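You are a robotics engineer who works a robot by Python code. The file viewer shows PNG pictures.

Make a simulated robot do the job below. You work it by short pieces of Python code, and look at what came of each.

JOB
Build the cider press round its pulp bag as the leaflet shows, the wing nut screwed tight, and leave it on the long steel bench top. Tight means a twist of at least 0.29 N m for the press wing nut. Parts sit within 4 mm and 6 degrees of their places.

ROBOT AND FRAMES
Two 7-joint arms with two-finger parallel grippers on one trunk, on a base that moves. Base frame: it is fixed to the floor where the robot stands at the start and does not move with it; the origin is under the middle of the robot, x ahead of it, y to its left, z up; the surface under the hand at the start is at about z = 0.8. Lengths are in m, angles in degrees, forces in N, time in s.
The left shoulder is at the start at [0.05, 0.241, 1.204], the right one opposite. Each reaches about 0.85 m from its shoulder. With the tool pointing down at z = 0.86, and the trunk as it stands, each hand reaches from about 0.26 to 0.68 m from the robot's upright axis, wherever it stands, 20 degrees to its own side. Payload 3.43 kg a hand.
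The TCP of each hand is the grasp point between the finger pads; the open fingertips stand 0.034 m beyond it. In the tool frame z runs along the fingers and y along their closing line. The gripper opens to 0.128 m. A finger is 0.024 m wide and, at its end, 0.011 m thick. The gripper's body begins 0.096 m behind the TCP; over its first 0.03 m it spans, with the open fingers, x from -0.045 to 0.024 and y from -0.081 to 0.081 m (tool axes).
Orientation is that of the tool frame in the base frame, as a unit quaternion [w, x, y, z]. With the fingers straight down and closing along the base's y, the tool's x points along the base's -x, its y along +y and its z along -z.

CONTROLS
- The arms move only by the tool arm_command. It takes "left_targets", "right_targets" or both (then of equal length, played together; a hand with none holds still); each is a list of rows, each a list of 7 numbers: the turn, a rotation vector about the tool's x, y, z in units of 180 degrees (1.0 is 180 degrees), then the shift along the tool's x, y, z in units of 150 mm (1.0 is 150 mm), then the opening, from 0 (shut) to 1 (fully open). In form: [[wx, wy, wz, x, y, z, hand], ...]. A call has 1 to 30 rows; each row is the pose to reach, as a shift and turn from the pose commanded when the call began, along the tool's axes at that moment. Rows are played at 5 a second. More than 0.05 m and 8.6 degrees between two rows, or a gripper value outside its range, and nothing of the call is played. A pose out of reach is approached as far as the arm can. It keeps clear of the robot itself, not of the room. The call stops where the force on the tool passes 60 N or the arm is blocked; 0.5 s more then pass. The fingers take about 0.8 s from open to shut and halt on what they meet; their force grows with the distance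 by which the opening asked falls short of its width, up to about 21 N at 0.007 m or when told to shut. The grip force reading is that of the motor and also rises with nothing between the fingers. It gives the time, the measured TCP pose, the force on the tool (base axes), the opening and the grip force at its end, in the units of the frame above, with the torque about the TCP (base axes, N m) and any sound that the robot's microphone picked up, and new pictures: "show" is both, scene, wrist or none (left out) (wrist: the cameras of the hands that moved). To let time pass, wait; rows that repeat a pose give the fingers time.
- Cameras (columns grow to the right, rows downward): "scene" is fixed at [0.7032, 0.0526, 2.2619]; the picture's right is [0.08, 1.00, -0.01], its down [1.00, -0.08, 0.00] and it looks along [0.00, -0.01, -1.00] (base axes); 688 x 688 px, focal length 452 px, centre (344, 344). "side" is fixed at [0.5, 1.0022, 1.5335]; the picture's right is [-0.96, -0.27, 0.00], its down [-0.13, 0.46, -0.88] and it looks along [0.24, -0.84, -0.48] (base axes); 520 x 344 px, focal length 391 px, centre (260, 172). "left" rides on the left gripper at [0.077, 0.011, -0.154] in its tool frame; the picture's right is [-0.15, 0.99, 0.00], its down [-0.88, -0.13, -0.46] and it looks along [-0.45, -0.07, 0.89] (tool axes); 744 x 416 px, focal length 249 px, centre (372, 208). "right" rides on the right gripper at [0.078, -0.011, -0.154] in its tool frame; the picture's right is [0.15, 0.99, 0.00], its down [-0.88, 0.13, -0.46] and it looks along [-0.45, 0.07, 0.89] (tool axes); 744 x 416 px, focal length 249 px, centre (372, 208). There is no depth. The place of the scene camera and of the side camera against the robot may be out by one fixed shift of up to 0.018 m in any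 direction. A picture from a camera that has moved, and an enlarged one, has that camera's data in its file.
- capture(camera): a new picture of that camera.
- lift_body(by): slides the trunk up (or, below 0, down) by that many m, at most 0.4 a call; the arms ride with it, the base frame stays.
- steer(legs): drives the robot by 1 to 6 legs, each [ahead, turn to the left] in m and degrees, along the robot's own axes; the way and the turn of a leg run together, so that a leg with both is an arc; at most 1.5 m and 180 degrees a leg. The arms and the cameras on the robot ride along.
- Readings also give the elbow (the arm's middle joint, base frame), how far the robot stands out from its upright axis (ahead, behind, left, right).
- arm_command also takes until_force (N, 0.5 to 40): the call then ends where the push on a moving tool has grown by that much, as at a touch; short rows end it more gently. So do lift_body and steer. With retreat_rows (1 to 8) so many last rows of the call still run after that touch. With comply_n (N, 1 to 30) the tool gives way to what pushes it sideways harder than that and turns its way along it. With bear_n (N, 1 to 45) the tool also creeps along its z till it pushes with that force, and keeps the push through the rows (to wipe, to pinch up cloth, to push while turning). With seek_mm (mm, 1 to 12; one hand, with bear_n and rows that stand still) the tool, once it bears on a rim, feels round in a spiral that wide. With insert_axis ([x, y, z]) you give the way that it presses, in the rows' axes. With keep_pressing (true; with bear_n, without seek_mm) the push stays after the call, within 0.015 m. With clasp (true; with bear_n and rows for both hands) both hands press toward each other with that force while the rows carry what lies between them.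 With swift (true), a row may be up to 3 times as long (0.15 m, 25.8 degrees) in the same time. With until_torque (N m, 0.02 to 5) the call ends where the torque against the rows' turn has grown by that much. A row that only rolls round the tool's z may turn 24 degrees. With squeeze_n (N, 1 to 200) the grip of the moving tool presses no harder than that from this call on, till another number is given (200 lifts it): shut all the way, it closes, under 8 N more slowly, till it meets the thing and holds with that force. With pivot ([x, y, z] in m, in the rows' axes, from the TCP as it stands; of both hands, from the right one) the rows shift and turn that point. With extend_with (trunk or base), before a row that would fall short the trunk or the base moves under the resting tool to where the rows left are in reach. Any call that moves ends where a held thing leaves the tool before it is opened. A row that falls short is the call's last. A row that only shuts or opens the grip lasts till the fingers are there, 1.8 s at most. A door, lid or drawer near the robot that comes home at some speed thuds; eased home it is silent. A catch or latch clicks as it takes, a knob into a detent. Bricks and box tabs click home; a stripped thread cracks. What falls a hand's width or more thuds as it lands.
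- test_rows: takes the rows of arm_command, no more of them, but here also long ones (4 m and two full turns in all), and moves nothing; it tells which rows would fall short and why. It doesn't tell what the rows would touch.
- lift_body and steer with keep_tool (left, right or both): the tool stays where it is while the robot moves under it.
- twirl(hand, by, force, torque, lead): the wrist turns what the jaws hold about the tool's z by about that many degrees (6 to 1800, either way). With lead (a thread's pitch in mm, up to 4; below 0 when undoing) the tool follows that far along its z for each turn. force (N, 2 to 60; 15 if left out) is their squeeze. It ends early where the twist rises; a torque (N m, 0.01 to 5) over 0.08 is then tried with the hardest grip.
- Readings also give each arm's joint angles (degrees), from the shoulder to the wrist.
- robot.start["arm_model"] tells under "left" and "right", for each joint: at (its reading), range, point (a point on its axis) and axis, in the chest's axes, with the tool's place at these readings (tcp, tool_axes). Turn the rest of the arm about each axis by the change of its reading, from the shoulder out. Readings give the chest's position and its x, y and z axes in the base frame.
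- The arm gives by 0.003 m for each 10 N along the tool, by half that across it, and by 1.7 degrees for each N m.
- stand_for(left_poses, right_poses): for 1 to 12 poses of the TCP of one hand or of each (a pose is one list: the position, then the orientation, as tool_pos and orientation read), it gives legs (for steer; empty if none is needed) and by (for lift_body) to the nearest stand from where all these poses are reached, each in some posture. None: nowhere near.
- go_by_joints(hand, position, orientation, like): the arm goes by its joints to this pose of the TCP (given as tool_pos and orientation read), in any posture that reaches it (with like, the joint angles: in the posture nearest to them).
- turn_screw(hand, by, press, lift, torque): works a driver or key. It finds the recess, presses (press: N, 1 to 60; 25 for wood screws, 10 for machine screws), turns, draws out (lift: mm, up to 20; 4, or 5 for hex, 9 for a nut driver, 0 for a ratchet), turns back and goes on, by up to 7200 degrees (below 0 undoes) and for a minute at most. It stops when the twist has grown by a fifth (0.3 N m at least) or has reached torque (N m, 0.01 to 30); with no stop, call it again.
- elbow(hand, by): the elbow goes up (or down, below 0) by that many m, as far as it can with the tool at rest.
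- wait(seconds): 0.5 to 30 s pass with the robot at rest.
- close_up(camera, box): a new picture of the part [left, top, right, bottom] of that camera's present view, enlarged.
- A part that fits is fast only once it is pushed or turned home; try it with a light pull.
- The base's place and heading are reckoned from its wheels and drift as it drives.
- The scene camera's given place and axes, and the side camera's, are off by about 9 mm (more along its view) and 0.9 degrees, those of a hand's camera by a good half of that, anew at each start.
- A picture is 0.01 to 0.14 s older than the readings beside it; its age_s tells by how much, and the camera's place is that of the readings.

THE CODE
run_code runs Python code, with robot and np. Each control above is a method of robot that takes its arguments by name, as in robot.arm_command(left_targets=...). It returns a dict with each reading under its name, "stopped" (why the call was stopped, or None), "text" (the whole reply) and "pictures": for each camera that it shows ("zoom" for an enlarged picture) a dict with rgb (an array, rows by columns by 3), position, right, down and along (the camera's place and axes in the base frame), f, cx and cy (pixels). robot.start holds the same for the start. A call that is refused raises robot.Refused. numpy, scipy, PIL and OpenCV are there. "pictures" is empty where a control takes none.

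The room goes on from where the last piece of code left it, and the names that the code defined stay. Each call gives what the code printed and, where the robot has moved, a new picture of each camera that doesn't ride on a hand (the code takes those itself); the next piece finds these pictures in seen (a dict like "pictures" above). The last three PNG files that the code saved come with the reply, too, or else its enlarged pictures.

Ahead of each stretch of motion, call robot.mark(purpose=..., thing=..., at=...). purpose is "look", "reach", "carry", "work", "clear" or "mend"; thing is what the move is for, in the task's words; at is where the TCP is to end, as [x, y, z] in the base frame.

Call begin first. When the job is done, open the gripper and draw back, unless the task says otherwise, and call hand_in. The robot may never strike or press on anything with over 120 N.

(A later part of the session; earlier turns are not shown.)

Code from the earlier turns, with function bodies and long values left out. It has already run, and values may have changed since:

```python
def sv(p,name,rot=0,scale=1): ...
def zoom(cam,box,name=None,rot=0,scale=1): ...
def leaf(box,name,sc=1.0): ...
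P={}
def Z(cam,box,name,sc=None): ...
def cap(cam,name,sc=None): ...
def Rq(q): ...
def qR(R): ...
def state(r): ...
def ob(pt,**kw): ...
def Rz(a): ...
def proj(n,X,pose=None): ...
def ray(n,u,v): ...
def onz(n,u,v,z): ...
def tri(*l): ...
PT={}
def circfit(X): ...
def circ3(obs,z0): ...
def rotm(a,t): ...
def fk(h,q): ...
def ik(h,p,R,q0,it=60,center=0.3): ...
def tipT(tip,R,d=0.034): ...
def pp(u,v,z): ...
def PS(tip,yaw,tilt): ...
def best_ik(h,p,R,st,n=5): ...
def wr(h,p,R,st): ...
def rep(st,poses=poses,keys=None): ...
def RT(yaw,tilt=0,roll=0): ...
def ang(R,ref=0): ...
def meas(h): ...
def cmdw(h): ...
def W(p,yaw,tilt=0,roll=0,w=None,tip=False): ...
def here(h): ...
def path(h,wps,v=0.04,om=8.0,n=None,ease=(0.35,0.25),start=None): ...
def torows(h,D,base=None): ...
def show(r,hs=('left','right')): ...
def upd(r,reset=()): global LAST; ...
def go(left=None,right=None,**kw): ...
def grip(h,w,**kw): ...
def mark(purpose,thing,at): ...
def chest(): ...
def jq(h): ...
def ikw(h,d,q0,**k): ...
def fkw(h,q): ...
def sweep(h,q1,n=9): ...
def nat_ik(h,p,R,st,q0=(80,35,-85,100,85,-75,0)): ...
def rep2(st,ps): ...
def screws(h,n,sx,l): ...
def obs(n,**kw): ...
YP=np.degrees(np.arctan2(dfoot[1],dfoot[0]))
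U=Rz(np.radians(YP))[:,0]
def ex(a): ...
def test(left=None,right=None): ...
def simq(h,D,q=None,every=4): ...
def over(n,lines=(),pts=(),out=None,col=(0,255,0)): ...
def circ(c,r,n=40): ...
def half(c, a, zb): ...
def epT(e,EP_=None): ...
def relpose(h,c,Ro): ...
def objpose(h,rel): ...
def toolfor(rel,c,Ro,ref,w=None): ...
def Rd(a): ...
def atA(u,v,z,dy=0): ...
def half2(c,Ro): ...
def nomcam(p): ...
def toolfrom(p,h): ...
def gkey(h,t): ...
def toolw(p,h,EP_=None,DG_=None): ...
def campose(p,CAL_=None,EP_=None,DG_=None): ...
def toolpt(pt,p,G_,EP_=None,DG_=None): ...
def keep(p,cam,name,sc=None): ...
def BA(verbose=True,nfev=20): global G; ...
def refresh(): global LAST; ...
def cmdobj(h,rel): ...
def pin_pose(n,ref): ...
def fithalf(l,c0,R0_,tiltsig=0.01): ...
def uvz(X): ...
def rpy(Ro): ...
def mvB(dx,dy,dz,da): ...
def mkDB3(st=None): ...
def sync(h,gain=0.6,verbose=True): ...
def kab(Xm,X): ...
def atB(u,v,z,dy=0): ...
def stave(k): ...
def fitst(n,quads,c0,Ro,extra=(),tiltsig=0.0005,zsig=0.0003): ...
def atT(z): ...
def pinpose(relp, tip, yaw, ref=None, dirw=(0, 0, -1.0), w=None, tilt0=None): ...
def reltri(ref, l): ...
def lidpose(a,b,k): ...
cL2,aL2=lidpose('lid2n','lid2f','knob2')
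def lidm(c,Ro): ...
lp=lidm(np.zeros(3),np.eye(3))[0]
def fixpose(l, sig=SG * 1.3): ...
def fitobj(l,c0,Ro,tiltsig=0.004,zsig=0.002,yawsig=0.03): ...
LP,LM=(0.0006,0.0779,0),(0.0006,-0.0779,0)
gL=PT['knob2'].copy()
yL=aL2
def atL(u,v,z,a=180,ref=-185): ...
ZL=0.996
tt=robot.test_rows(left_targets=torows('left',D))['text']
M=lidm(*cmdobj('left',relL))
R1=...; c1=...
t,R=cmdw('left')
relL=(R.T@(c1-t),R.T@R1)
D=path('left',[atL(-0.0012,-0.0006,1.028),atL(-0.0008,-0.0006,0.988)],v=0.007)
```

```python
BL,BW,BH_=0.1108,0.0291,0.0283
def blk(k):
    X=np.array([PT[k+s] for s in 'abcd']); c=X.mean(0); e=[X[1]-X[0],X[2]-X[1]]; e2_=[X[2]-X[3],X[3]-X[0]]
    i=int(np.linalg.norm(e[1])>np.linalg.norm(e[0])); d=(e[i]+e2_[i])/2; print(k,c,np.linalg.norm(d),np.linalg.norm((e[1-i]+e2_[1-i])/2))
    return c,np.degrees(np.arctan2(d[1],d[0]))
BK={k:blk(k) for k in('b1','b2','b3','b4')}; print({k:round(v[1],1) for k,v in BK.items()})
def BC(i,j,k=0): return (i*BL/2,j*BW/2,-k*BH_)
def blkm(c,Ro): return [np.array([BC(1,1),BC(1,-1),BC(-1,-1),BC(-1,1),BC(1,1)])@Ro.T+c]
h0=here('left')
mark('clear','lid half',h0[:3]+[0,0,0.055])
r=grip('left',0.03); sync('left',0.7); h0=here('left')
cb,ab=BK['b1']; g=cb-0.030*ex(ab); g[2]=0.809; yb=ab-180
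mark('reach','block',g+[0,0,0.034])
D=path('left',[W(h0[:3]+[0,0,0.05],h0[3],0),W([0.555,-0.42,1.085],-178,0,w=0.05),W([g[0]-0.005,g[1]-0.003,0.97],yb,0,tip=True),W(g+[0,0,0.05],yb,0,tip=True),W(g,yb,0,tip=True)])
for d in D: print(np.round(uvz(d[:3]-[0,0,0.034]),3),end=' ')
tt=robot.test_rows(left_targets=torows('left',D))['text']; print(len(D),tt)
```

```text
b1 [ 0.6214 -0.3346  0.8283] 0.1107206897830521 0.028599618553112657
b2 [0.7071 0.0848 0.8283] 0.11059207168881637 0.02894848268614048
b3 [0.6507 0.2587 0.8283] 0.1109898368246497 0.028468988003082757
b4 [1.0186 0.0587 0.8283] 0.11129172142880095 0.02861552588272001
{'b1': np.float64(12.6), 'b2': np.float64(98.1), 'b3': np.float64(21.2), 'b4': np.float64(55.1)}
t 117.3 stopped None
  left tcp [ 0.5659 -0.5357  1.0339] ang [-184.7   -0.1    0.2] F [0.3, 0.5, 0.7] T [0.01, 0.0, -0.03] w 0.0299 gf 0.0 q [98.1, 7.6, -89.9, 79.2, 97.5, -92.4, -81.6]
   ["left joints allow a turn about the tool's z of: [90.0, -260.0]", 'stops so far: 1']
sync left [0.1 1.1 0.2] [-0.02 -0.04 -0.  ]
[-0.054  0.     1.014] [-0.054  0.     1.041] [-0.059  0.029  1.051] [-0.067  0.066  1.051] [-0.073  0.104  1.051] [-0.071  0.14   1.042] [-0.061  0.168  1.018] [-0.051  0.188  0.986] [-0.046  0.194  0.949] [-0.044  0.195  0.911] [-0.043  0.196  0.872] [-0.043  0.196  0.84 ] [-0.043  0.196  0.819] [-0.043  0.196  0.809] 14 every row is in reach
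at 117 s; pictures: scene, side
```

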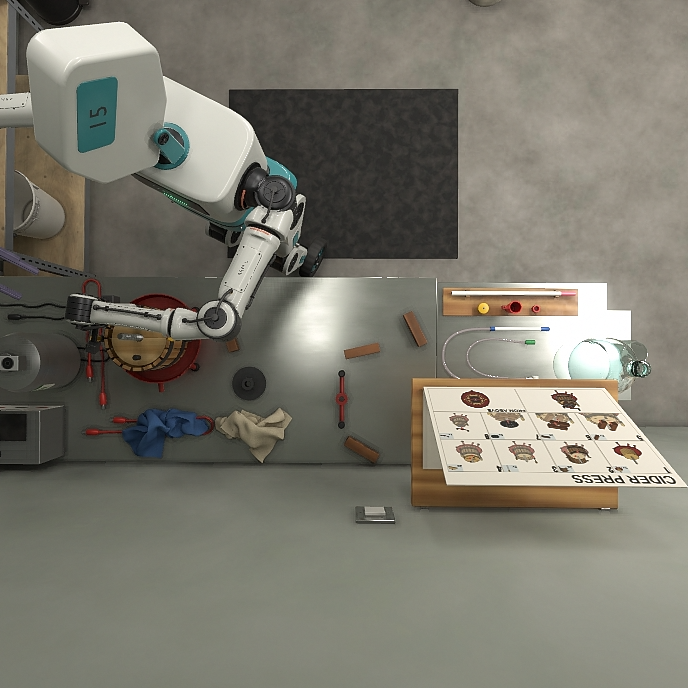

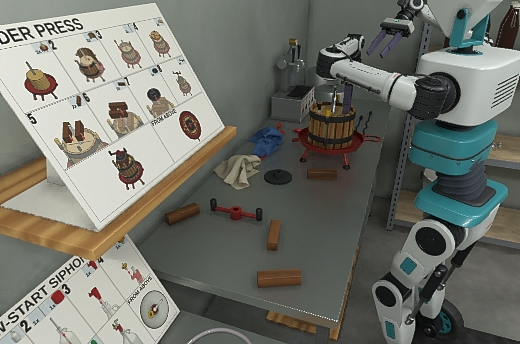

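```python
r=go(left=D); sync('left',0.6)
r=grip('left',0)
Z('left',[250,60,500,290],'L35'); over('L35',blkm(cb,Rd(ab)))
```

```text
t 120.7 stopped None
  left tcp [ 0.5901 -0.3405  0.8423] ang [-167.4   -0.1   -0.1] F [0.5, 0.1, 0.5] T [0.0, -0.01, -0.04] w 0.05 gf 0.0 q [78.8, 41.8, -101.8, 112.2, 74.5, -75.6, -63.0]
   ["left joints allow a turn about the tool's z of: [110.0, -240.0]", 'stops so far: 1']
sync left [-1.9 -0.5 -1.6] [-0.03  0.04 -0.23]
t 121.6 stopped None
  left tcp [ 0.5906 -0.3404  0.8427] ang [-167.4   -0.2    0. ] F [-0.4, 0.1, 0.4] T [-0.01, 0.0, 0.0] w 0.0293 gf 21.0 q [78.8, 41.9, -101.8, 112.2, 74.5, -75.6, -63.0]
   ["left joints allow a turn about the tool's z of: [110.0, -240.0]", 'stops so far: 1']
at 122 s; pictures: scene, side, L35.png
```

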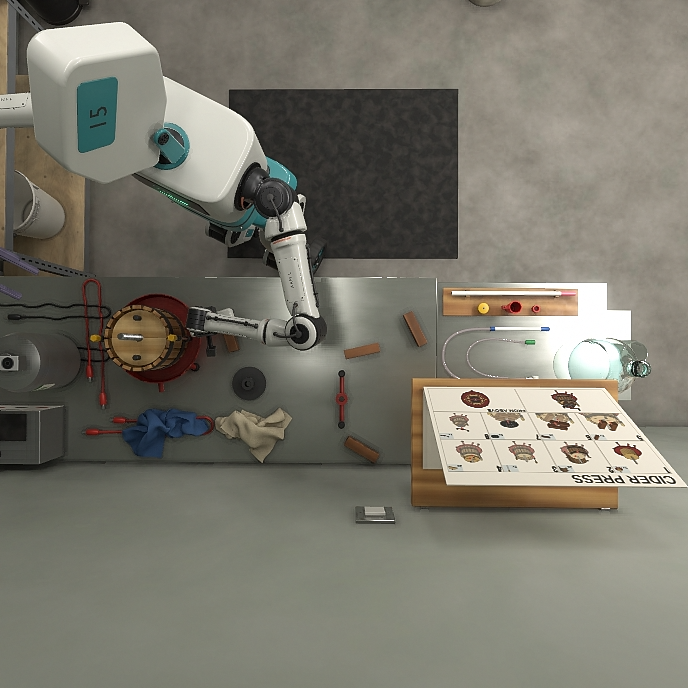

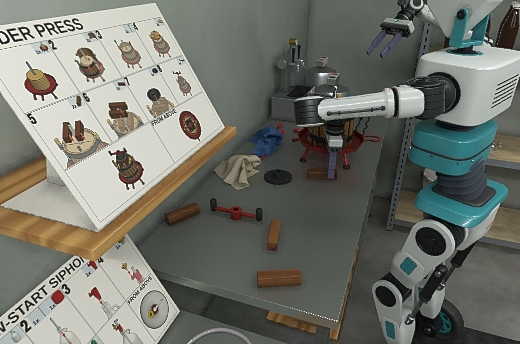

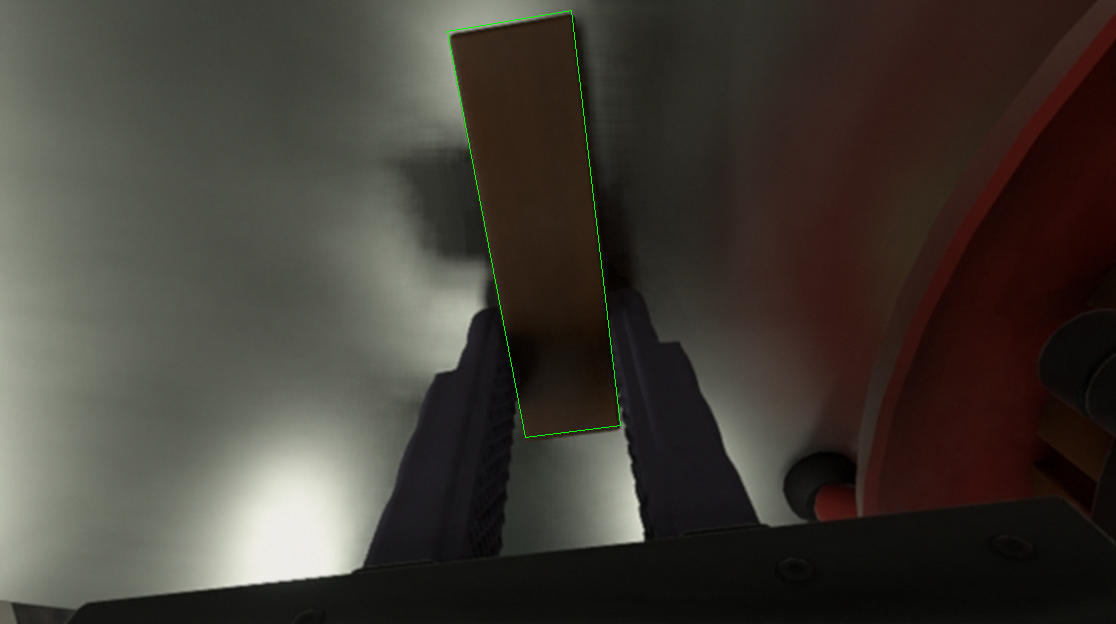

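```python
def relpic(n,c,Ro,h='left'):
    t,R,_=toolw(P[n],h); return R.T@(c-t),R.T@Ro
c1,R1=fitobj([('L35',BC(1,1),449,34),('L35',BC(1,-1),573,14),('L35',BC(-1,-1),621,428),('L35',BC(-1,1),527,438)],cb,Rd(ab),zsig=0.001,tiltsig=0.002)
relK=relpic('L35',c1,R1); print(relK[0])
def atK(u,v,z,a=0,ref=-185): return toolfor(relK,pp(u,v,z),Rd(YP+a),ref,w=0)
Z1=ZL+BH_
D=path('left',[toolfor(relK,cb+[0,0.002,0.08],Rd(ab),-170,w=0),atK(-0.01,0.19,1.06,10),atK(-0.003,0.10,1.14,4),atK(0,0.01,1.152),atK(0.0,-0.033,1.135),atK(0.0,-0.0335,1.09),atK(0.0005,-0.0325,Z1+0.022)],v=0.04)
for d in D:
    R=RT(*d[3:6]); o=uvz(d[:3]+R@relK[0]); print(np.round([o[0],o[1],o[2]-BH_],3),end=' ')
tt=robot.test_rows(left_targets=torows('left',D))['text']; print(len(D),tt)
```

```text
res [ 0.2  0.5  0.1 -0.7 -0.2 -0.8 -0.3  1.1] shift [-0.5 -0.3 -0.2] [-0.   -0.   -0.04]
[0.0308 0.0001 0.0136]
[-0.015  0.205  0.814] [-0.015  0.206  0.842] [-0.015  0.207  0.881] [-0.014  0.205  0.921] [-0.013  0.202  0.96 ] [-0.011  0.196  0.999] [-0.01   0.188  1.038] [-0.008  0.165  1.071] [-0.006  0.134  1.096] [-0.003  0.097  1.112] [-0.001  0.057  1.12 ] [-0.     0.017  1.124] [ 0.    -0.021  1.117] [ 0.    -0.033  1.083] [ 0.    -0.033  1.05 ] [ 0.    -0.033  1.028] [ 0.001 -0.033  1.018] 17 every row is in reach
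at 122 s; pictures: scene, side
```

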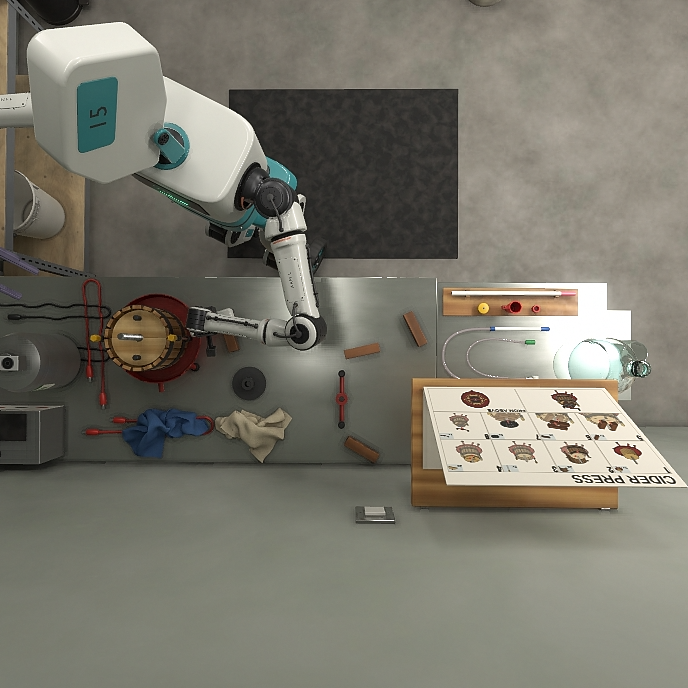

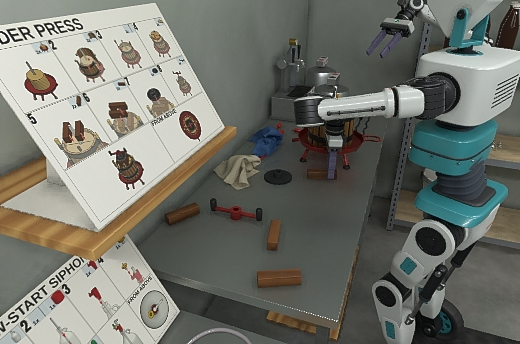

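```python
D=path('left',[toolfor(relK,cb+[0,0.002,0.08],Rd(ab),-170,w=0),atK(-0.01,0.19,1.06,10),atK(-0.003,0.10,1.14,4),atK(0,0.0,1.155),atK(-0.002,-0.040,1.148),atK(-0.002,-0.042,1.115),atK(0.0,-0.0345,Z1+0.022)],v=0.033)
for d in D[9:]:
    R=RT(*d[3:6]); o=uvz(d[:3]+R@relK[0]); print(np.round([o[0],o[1],o[2]-BH_],3),end=' ')
mark('carry','block',atK(0,-0.032,Z1))
r=go(left=D); sync('left',0.6)
M=blkm(*cmdobj('left',relK))
Z('right',[315,80,435,195],'R32'); pin_pose('R32','R27'); over('R32',M); Z('left',[230,60,520,290],'L36'); Z('side',[305,90,360,130],'d32'); over('d32',M)
```

```text
[-0.007  0.157  1.078] [-0.005  0.131  1.097] [-0.003  0.102  1.111] [-0.001  0.07   1.119] [-0.     0.037  1.124] [-0.     0.005  1.127] [-0.001 -0.027  1.124] [-0.002 -0.042  1.102] [-0.002 -0.042  1.07 ] [-0.001 -0.039  1.043] [-0.    -0.036  1.026] [-0.    -0.034  1.018] t 126.2 stopped None
  left tcp [ 0.5873 -0.5702  1.0611] ang [-184.9    0.    -0.2] F [0.3, -0.4, -1.2] T [0.0, 0.05, -0.01] w 0.0293 gf 20.7 q [102.2, -0.2, -92.4, 62.6, 101.9, -93.8, -90.6]
   ["left joints allow a turn about the tool's z of: [80.0, -270.0]", 'stops so far: 1']
sync left [0.2 2.4 3.4] [ 0.43  0.   -0.12]
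at 126 s; pictures: scene, side, R32.png, L36.png, d32.png
```

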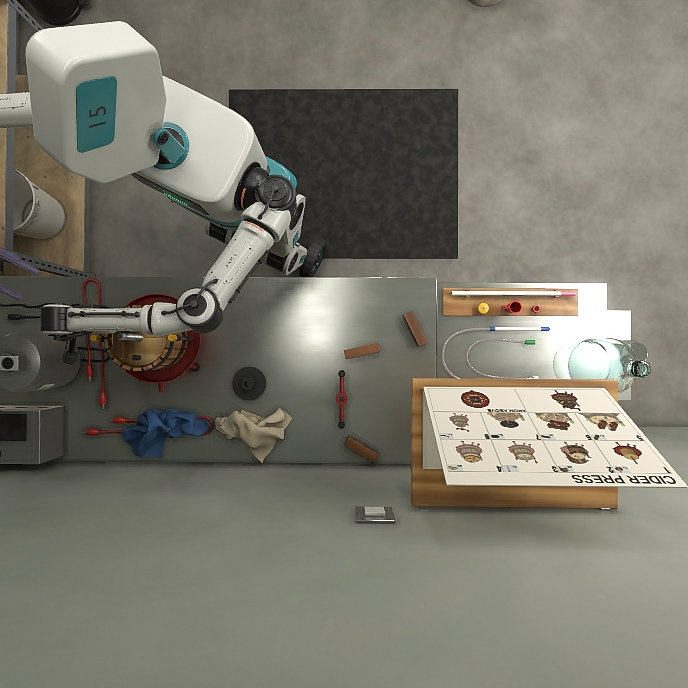

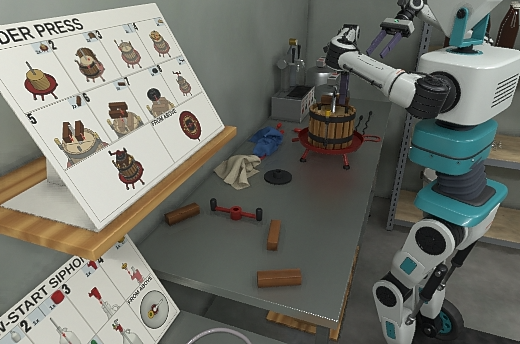

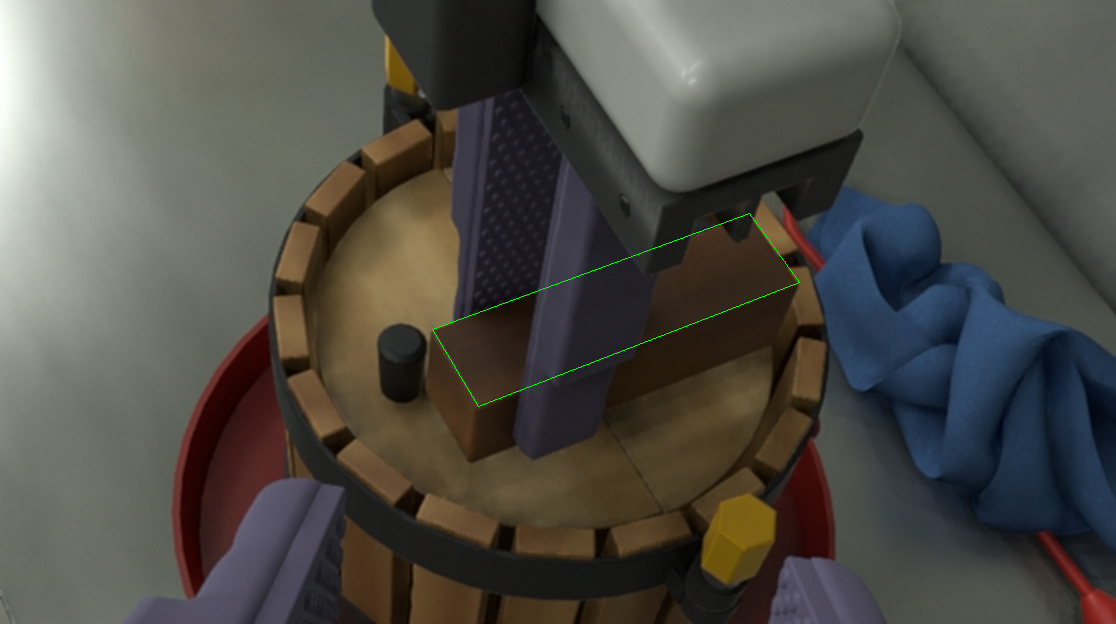

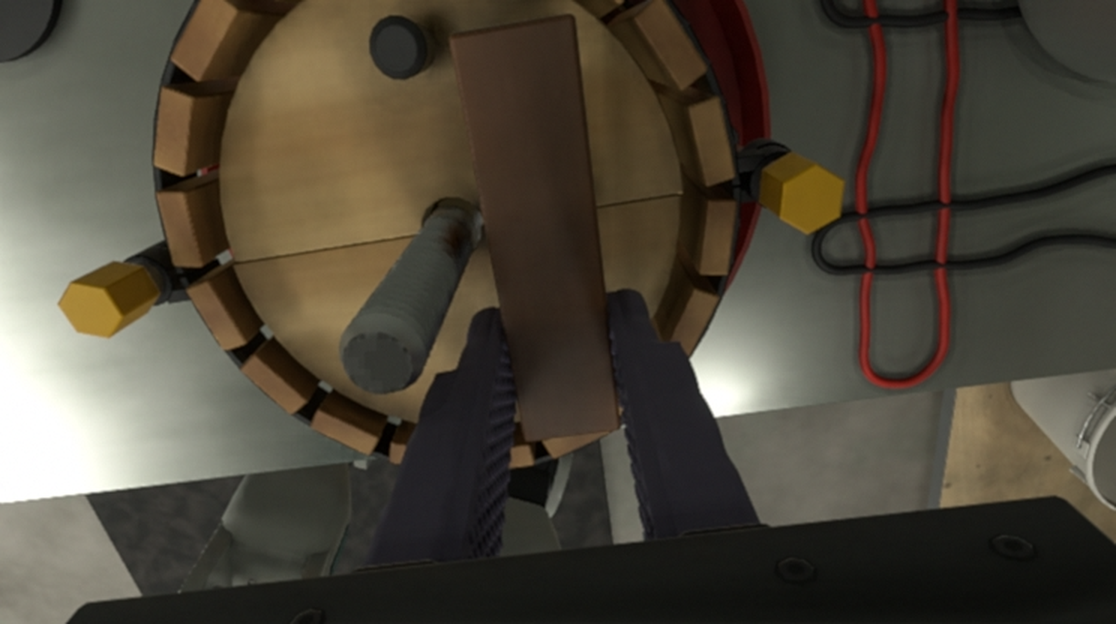

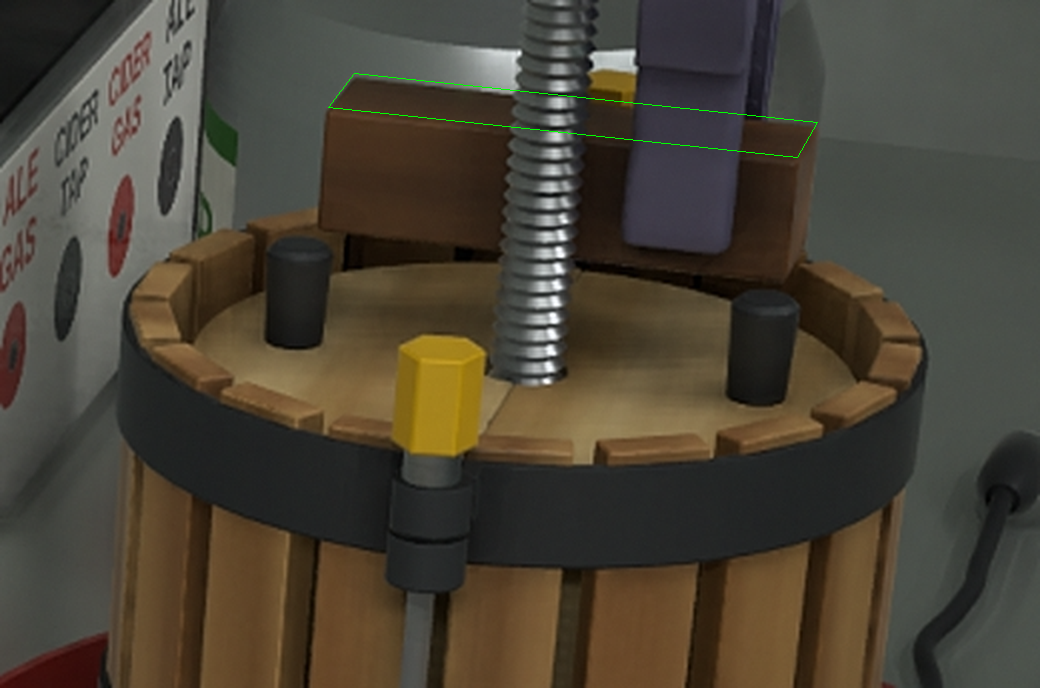

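```python
c1,R1=fitobj([('R32',BC(-1,1),432,331),('R32',BC(-1,-1),479,407),('R32',BC(1,-1),798,283),('d32',BC(1,1),329,110),('d32',BC(-1,1),799,159),('d32',BC(1,-1),355,77)],*cmdobj('left',relK)); print(uvz(c1),rpy(R1))
t,R=cmdw('left'); relK=(R.T@(c1-t),R.T@R1)
D=path('left',[atK(0.0002,-0.0322,Z1+0.012),atK(0.0002,-0.0322,Z1-0.007)],v=0.007)
r=go(left=D,until_force=2.5); refresh()
M=blkm(pp(0,-0.032,Z1),Rd(YP))
Z('right',[315,80,435,195],'R33'); pin_pose('R33','R27'); over('R33',M); Z('side',[305,90,360,130],'d33'); over('d33',M)
```

```text
res [-0.7 -0.3 -0.3  1.1  0.  -0.1 -0.2  0.  -0.4  0.1 -0.3 -0.6] shift [-0.2  0.1 -0.4] [0.01 0.1  0.3 ]
[-0.0002 -0.0329  1.0479] [-4.4291  0.1226  0.2597]
  off by 0.0102
t 128.1 stopped stopped in row 6 (left hand): the force on the tool changed by as much as was asked; the commanded pose now lies on the row's line, as far along as the tool got
  left tcp [ 0.5871 -0.5702  1.0414] ang [-184.9   -0.1    0.2] F [-0.9, 0.6, 0.5] T [0.01, 0.02, -0.02] w 0.0293 gf 21.3 q [99.9, 0.6, -92.9, 64.4, 100.1, -91.6, -89.9]
   ["left joints allow a turn about the tool's z of: [80.0, -270.0]", 'stops so far: 1', "stopped in row 6 (left hand): the force on the tool changed by as much as was asked; the commanded pose now lies on the row's line, as far along as the tool got"]
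at 128 s; pictures: scene, side, R33.png, d33.png
```

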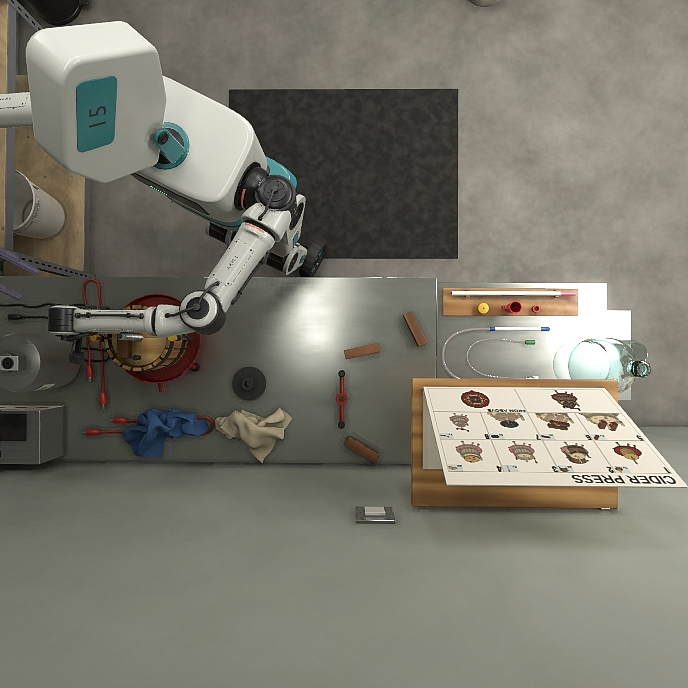

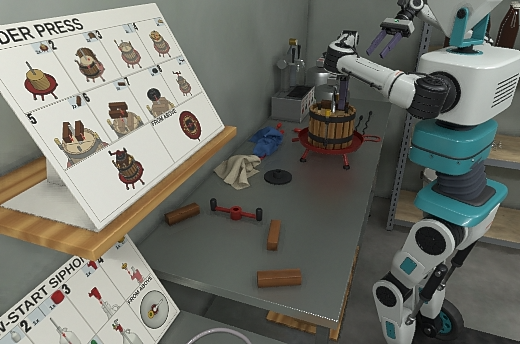

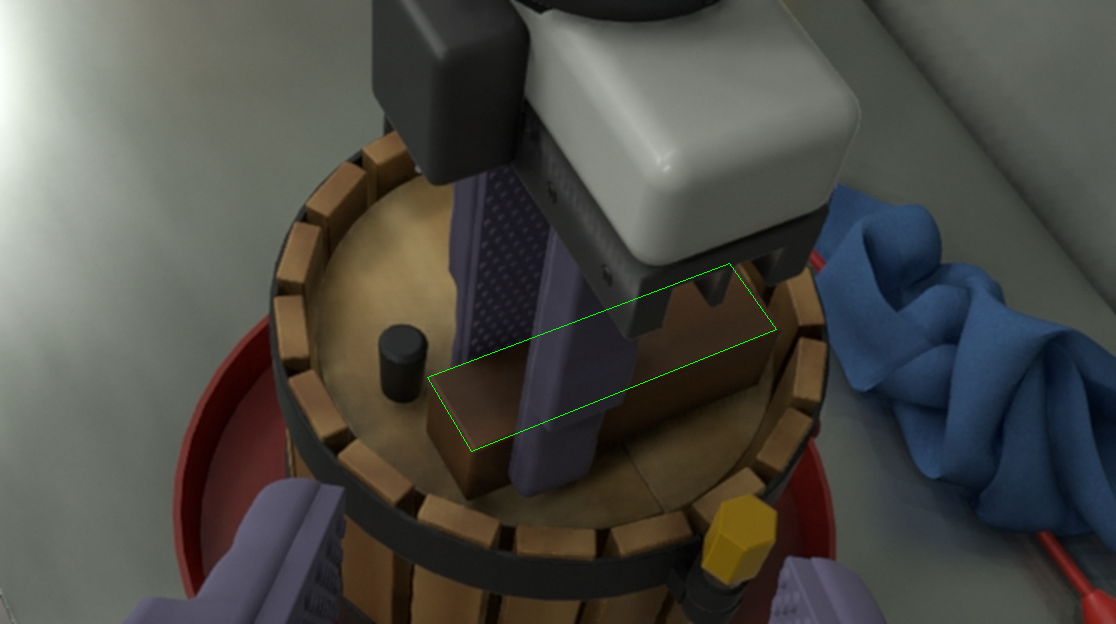

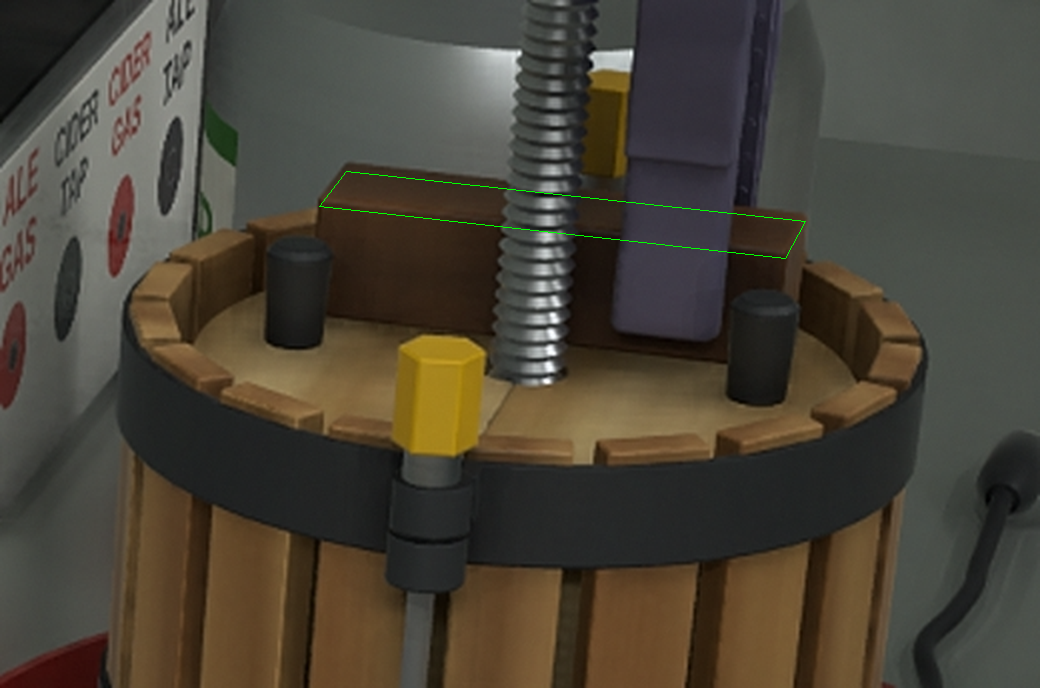

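```python
Z1=1.026
h0=here('left')
mark('clear','block',h0[:3]+[0,0,0.055])
r=grip('left',0.039); sync('left',0.7); h0=here('left')
cb,ab=BK['b2']; g=cb-0.030*ex(ab); g[2]=0.809; yb=ab-180
mark('reach','block',g+[0,0,0.034])
D=path('left',[W(h0[:3]+[0,0,0.045]-0.002*U,h0[3],0),W(pp(-0.055,0.0,1.075),-180,0,tip=True),W(pp(-0.05,0.14,1.075),-160,0,w=0.05,tip=True),W([0.68,-0.10,0.97],-105,0,tip=True),W(g+[0,-0.008,0.075],yb,0,tip=True),W(g,yb,0,tip=True)])
for d in D[:8]: print(np.round(uvz(d[:3]-[0,0,0.034]),3),round(d[3]),end=' ')
tt=robot.test_rows(left_targets=torows('left',D))['text']; print(len(D),tt)
if 'every row' in tt:
    r=go(left=D); sync('left',0.6)
    r=grip('left',0)
    Z('left',[250,50,500,290],'L37'); over('L37',blkm(cb,Rd(ab)))
    Z('scene',[95,295,185,385],'s31'); over('s31',blkm(pp(0,-0.032,Z1),Rd(YP))+blkm(pp(0,0.032,Z1),Rd(YP)))
```

```text
t 129.0 stopped None
  left tcp [ 0.587  -0.5703  1.0414] ang [-184.9   -0.1    0.2] F [0.4, -0.4, -0.1] T [0.01, 0.02, 0.03] w 0.0394 gf 0.1 q [99.9, 0.6, -92.9, 64.4, 100.1, -91.6, -89.9]
   ["left joints allow a turn about the tool's z of: [80.0, -270.0]", 'stops so far: 1']
sync left [-0.6  0.2 -0.8] [ 0.09  0.19 -0.13]
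[-0.03  -0.033  1.021] -185 [-0.032 -0.033  1.048] -185 [-0.051 -0.012  1.072] -182 [-0.056  0.027  1.075] -176 [-0.055  0.066  1.075] -171 [-0.053  0.106  1.075] -165 [-0.05   0.145  1.075] -159 [-0.044  0.184  1.072] -153 23 every row is in reach
t 134.1 stopped None
  left tcp [0.7167 0.0536 0.8409] ang [-82.3   0.2   0.3] F [0.4, -0.1, 0.1] T [0.02, -0.01, 0.04] w 0.0504 gf 0.0 q [93.2, 99.5, -117.9, 99.6, 84.9, -65.3, -49.5]
   ["left joints allow a turn about the tool's z of: [120.0, -220.0]", 'stops so far: 1']
sync left [ 3.9 -0.5 -1.6] [-0.24 -0.45 -0.26]
t 134.9 stopped None
  left tcp [0.7168 0.0535 0.8412] ang [-82.3   0.2   0.3] F [-0.5, -0.2, 0.9] T [0.0, -0.01, 0.03] w 0.0293 gf 21.2 q [93.2, 99.6, -117.9, 99.6, 84.9, -65.3, -49.5]
   ["left joints allow a turn about the tool's z of: [120.0, -220.0]", 'stops so far: 1']
at 135 s; pictures: scene, side, L37.png, s31.png
```

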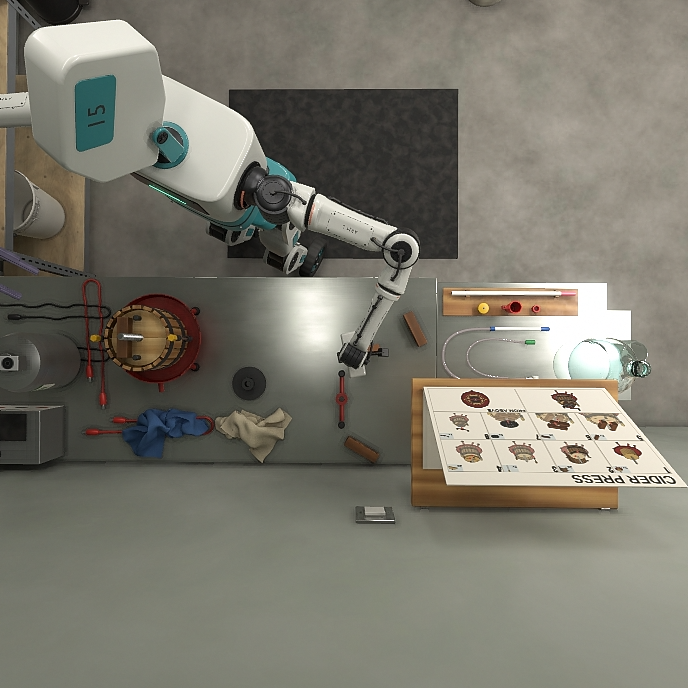

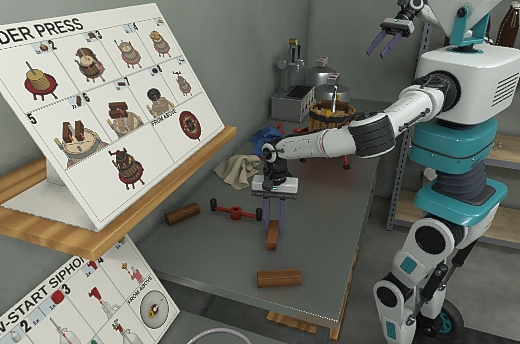

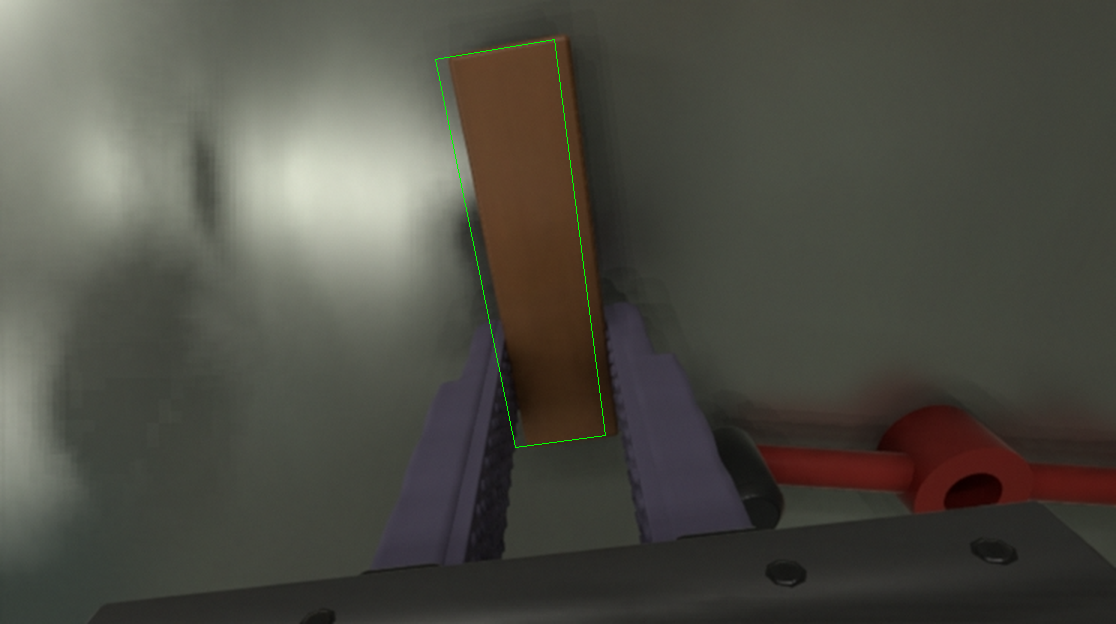

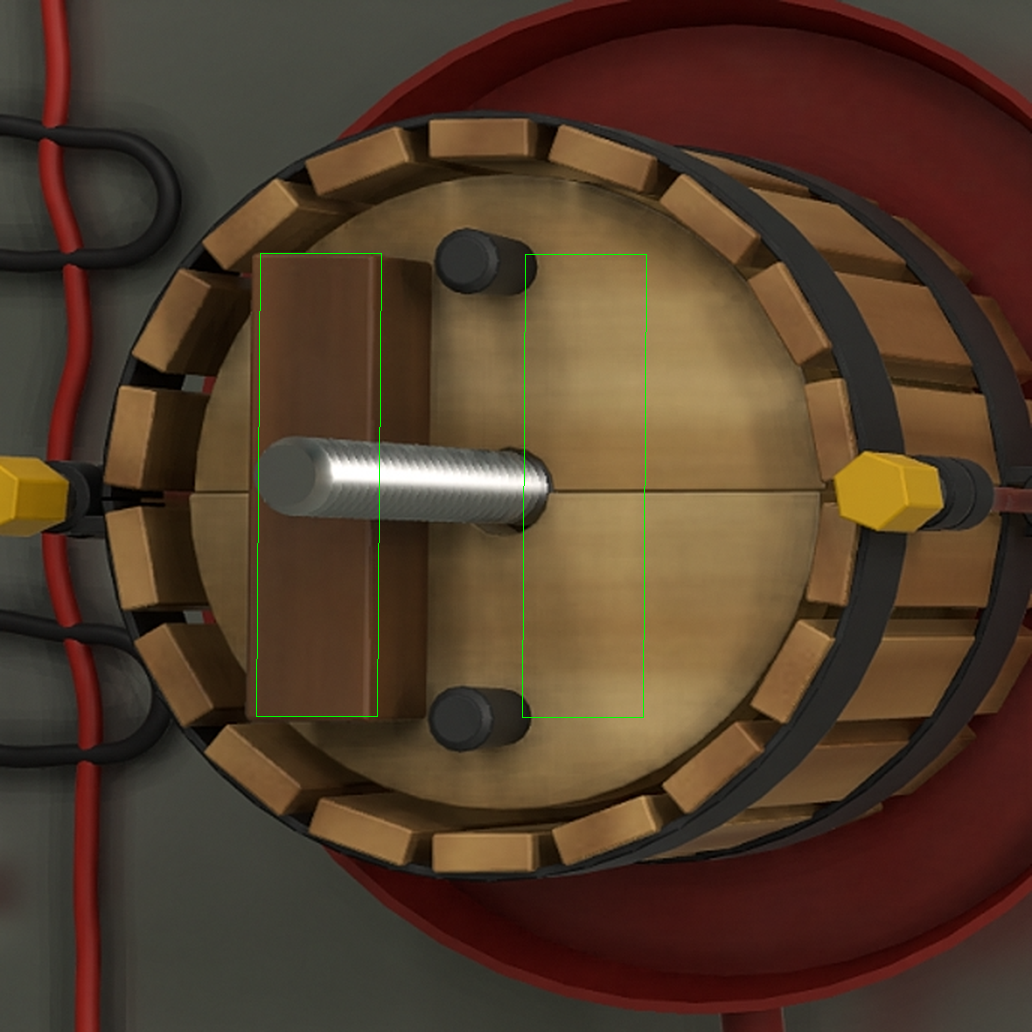

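```python
c1,R1=fitobj([('L37',BC(1,1),449,60),('L37',BC(1,-1),569,37),('L37',BC(-1,-1),617,434),('L37',BC(-1,1),526,445)],cb,Rd(ab),zsig=0.001,tiltsig=0.002)
relK=relpic('L37',c1,R1); print(c1,relK)
over('L37',blkm(c1,R1),out='o1')
print(here('left'))
print(atK(0,0.032,Z1+0.022), atK(0,0.032,Z1))
Z('scene',[60,250,400,470],'s1')
cap('side','s2')
```

```text
res [ 0.4 -1.3 -0.7  0.7 -0.3 -0.1  0.7  1. ] shift [ 3.5  0.2 -0.4] [ 0.01 -0.    0.18]
[0.7106 0.085  0.8279] (array([ 0.0311, -0.0006,  0.0137]), array([[ 1.    , -0.0076, -0.0057],
       [-0.0075, -0.9999,  0.0075],
       [-0.0058, -0.0075, -1.    ]]))
[  0.7137   0.0547   0.8421 -82.0378   0.1835   0.2434   0.    ]
[   0.591    -0.5056    1.0619 -185.0944    0.3292    0.43      0.    ] [   0.591    -0.5056    1.0399 -185.0944    0.3292    0.43      0.    ]
at 135 s; pictures: o1.png, s1.png, s2.png
```

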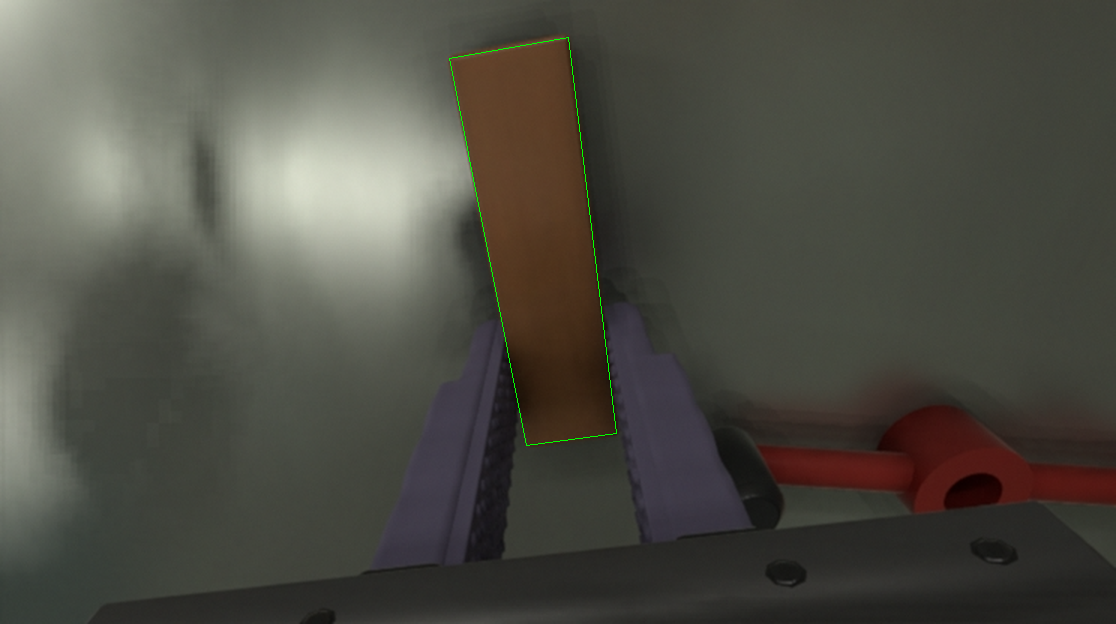

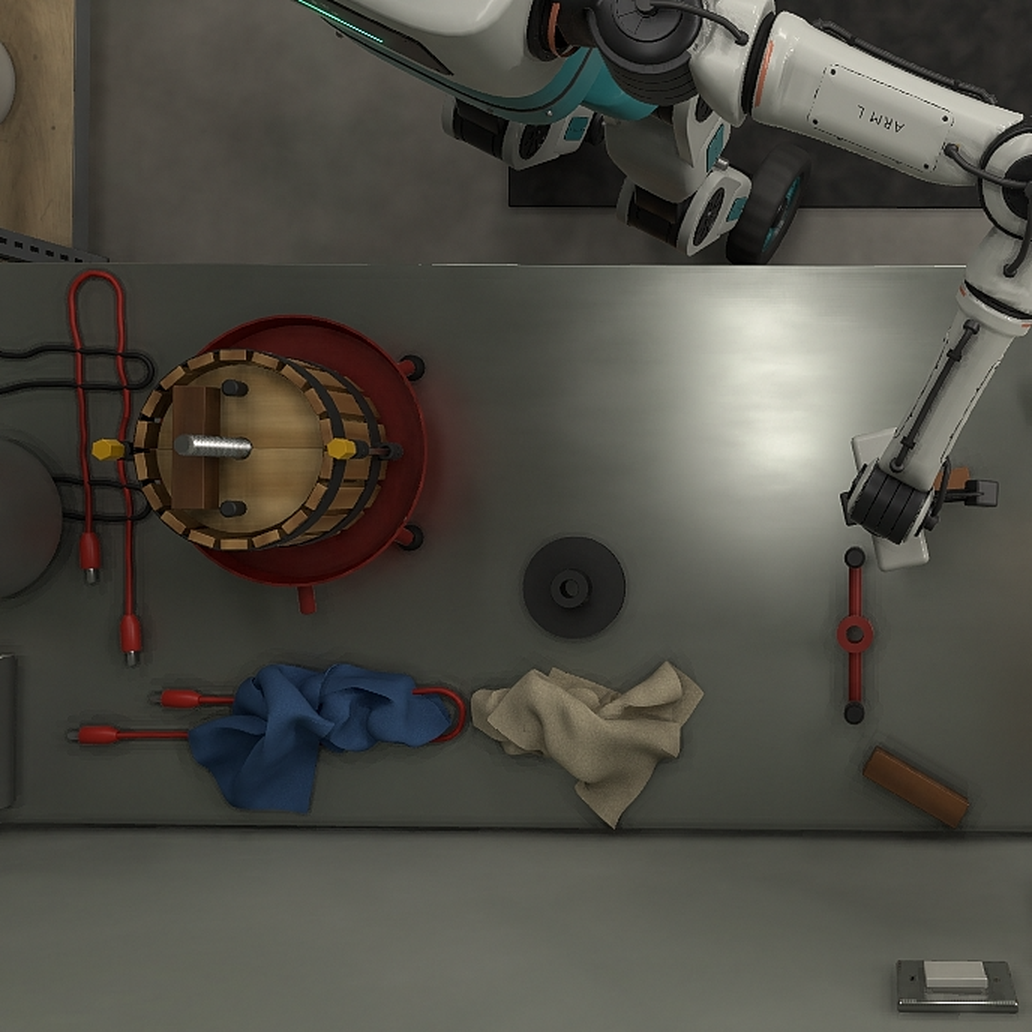

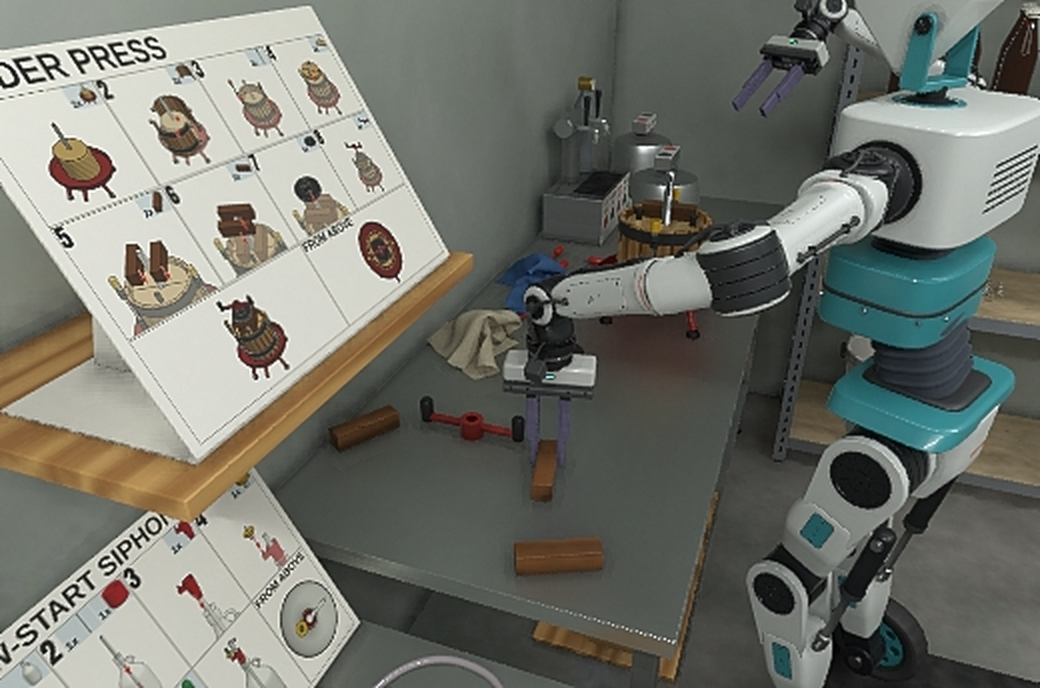

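```python
h0=here('left')
w1=h0.copy(); w1[2]+=0.04
w2=W((0.66,-0.13,1.04),-125,0.3,0.3,w=0)
w3=atK(0,0.20,1.095,a=8); w4=atK(0,0.085,1.088); w5=atK(0,0.036,1.072); w6=atK(0,0.032,Z1+0.022)
D=path('left',[w1,w2,w3,w4,w5,w6],v=0.04)
print(len(D)); simq('left',D,every=3); test(left=D)
for d in D[-12:]:
    R=RT(*d[3:6]); print(np.round(uvz(d[:3]+R@relK[0]),3),round(d[3],1))
```

```text
22
0 [0.714 0.055 0.856] [  81  100 -105  101   87  -66  -49] 0.0 [0.47 0.19 1.21]
3 [0.703 0.02  0.948] [ 69 103 -79 111  91 -80 -51] 0.0 [0.46 0.19 1.24]
6 [ 0.676 -0.073  1.011] [ 64  95 -59 121  95 -93 -54] 0.0 [0.5  0.17 1.23]
9 [ 0.649 -0.167  1.058] [  82   77  -65  123   98 -105  -56] 0.0 [0.57 0.11 1.21]
12 [ 0.625 -0.246  1.092] [ 108   62  -87  120  106 -101  -67] 0.0 [0.61 0.05 1.26]
15 [ 0.604 -0.351  1.109] [114  41 -95 109 111 -94 -79] 0.0 [ 0.63 -0.05  1.31]
18 [ 0.594 -0.466  1.1  ] [110  20 -95  89 109 -92 -86] 0.0 [ 0.63 -0.17  1.32]
21 [ 0.591 -0.506  1.062] [105  14 -95  82 105 -90 -86] 0.0 [ 0.62 -0.2   1.29]
every row is in reach
[0.016 0.368 1.056] -142.4
[0.013 0.339 1.068] -150.2
[0.009 0.307 1.078] -157.9
[0.005 0.273 1.087] -165.6
[0.002 0.232 1.093] -173.0
[-0.     0.191  1.095] -178.0
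[-0.     0.15   1.094] -181.9
[-0.     0.11   1.091] -184.5
[-0.     0.072  1.086] -185.1
[-0.     0.041  1.076] -185.1
[-0.     0.033  1.058] -185.1
[-0.     0.032  1.048] -185.1
at 135 s; pictures: scene, side
```

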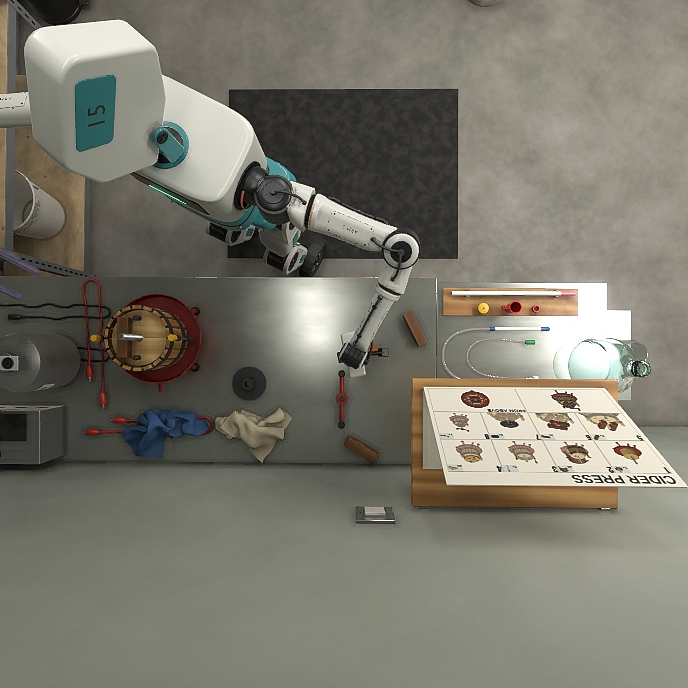

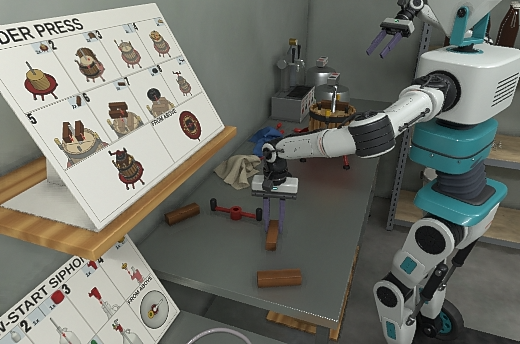

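```python
mark('carry','second lower block',atK(0,0.032,Z1))
r=go(left=D)
sync('left')
Z('right',[315,80,435,195],'R40'); pin_pose('R40','R27')
Z('side',[305,90,360,130],'S40')
cap('left','L40')
c,R=objpose('left',relK); print(uvz(c), rpy(R))
tg=blkm(pp(0,0.032,Z1+0.022),Rd(YP))+blkm(pp(0,-0.032,Z1),Rd(YP))
over('R40',tg,out='o1'); over('S40',tg,out='o2'); over('L40',blkm(c,R)+[circ(pp(0,0,1.103),0.00875)] if False else blkm(c,R),pts=[pp(0,0,1.103),pp(0.0545,0,1.021),pp(-0.0545,0,1.021),pp(0,0.106,1.036),pp(0,-0.106,1.036)],out='o3')
```

```text
t 139.7 stopped None
  left tcp [ 0.591  -0.5074  1.0607] ang [-185.2    0.2    0.5] F [0.4, -0.2, -0.4] T [0.0, 0.02, -0.02] w 0.0293 gf 21.9 q [102.6, 13.3, -91.8, 81.6, 102.2, -92.4, -85.5]
   ["left joints allow a turn about the tool's z of: [80.0, -280.0]", 'stops so far: 1']
sync left [-1.2 -1.3 -1.3] [ 0.04  0.01 -0.23]
[-0.0011  0.0305  1.0467] [-4.886   0.0094  0.0381]
at 140 s; pictures: scene, side, o1.png, o2.png, o3.png
```

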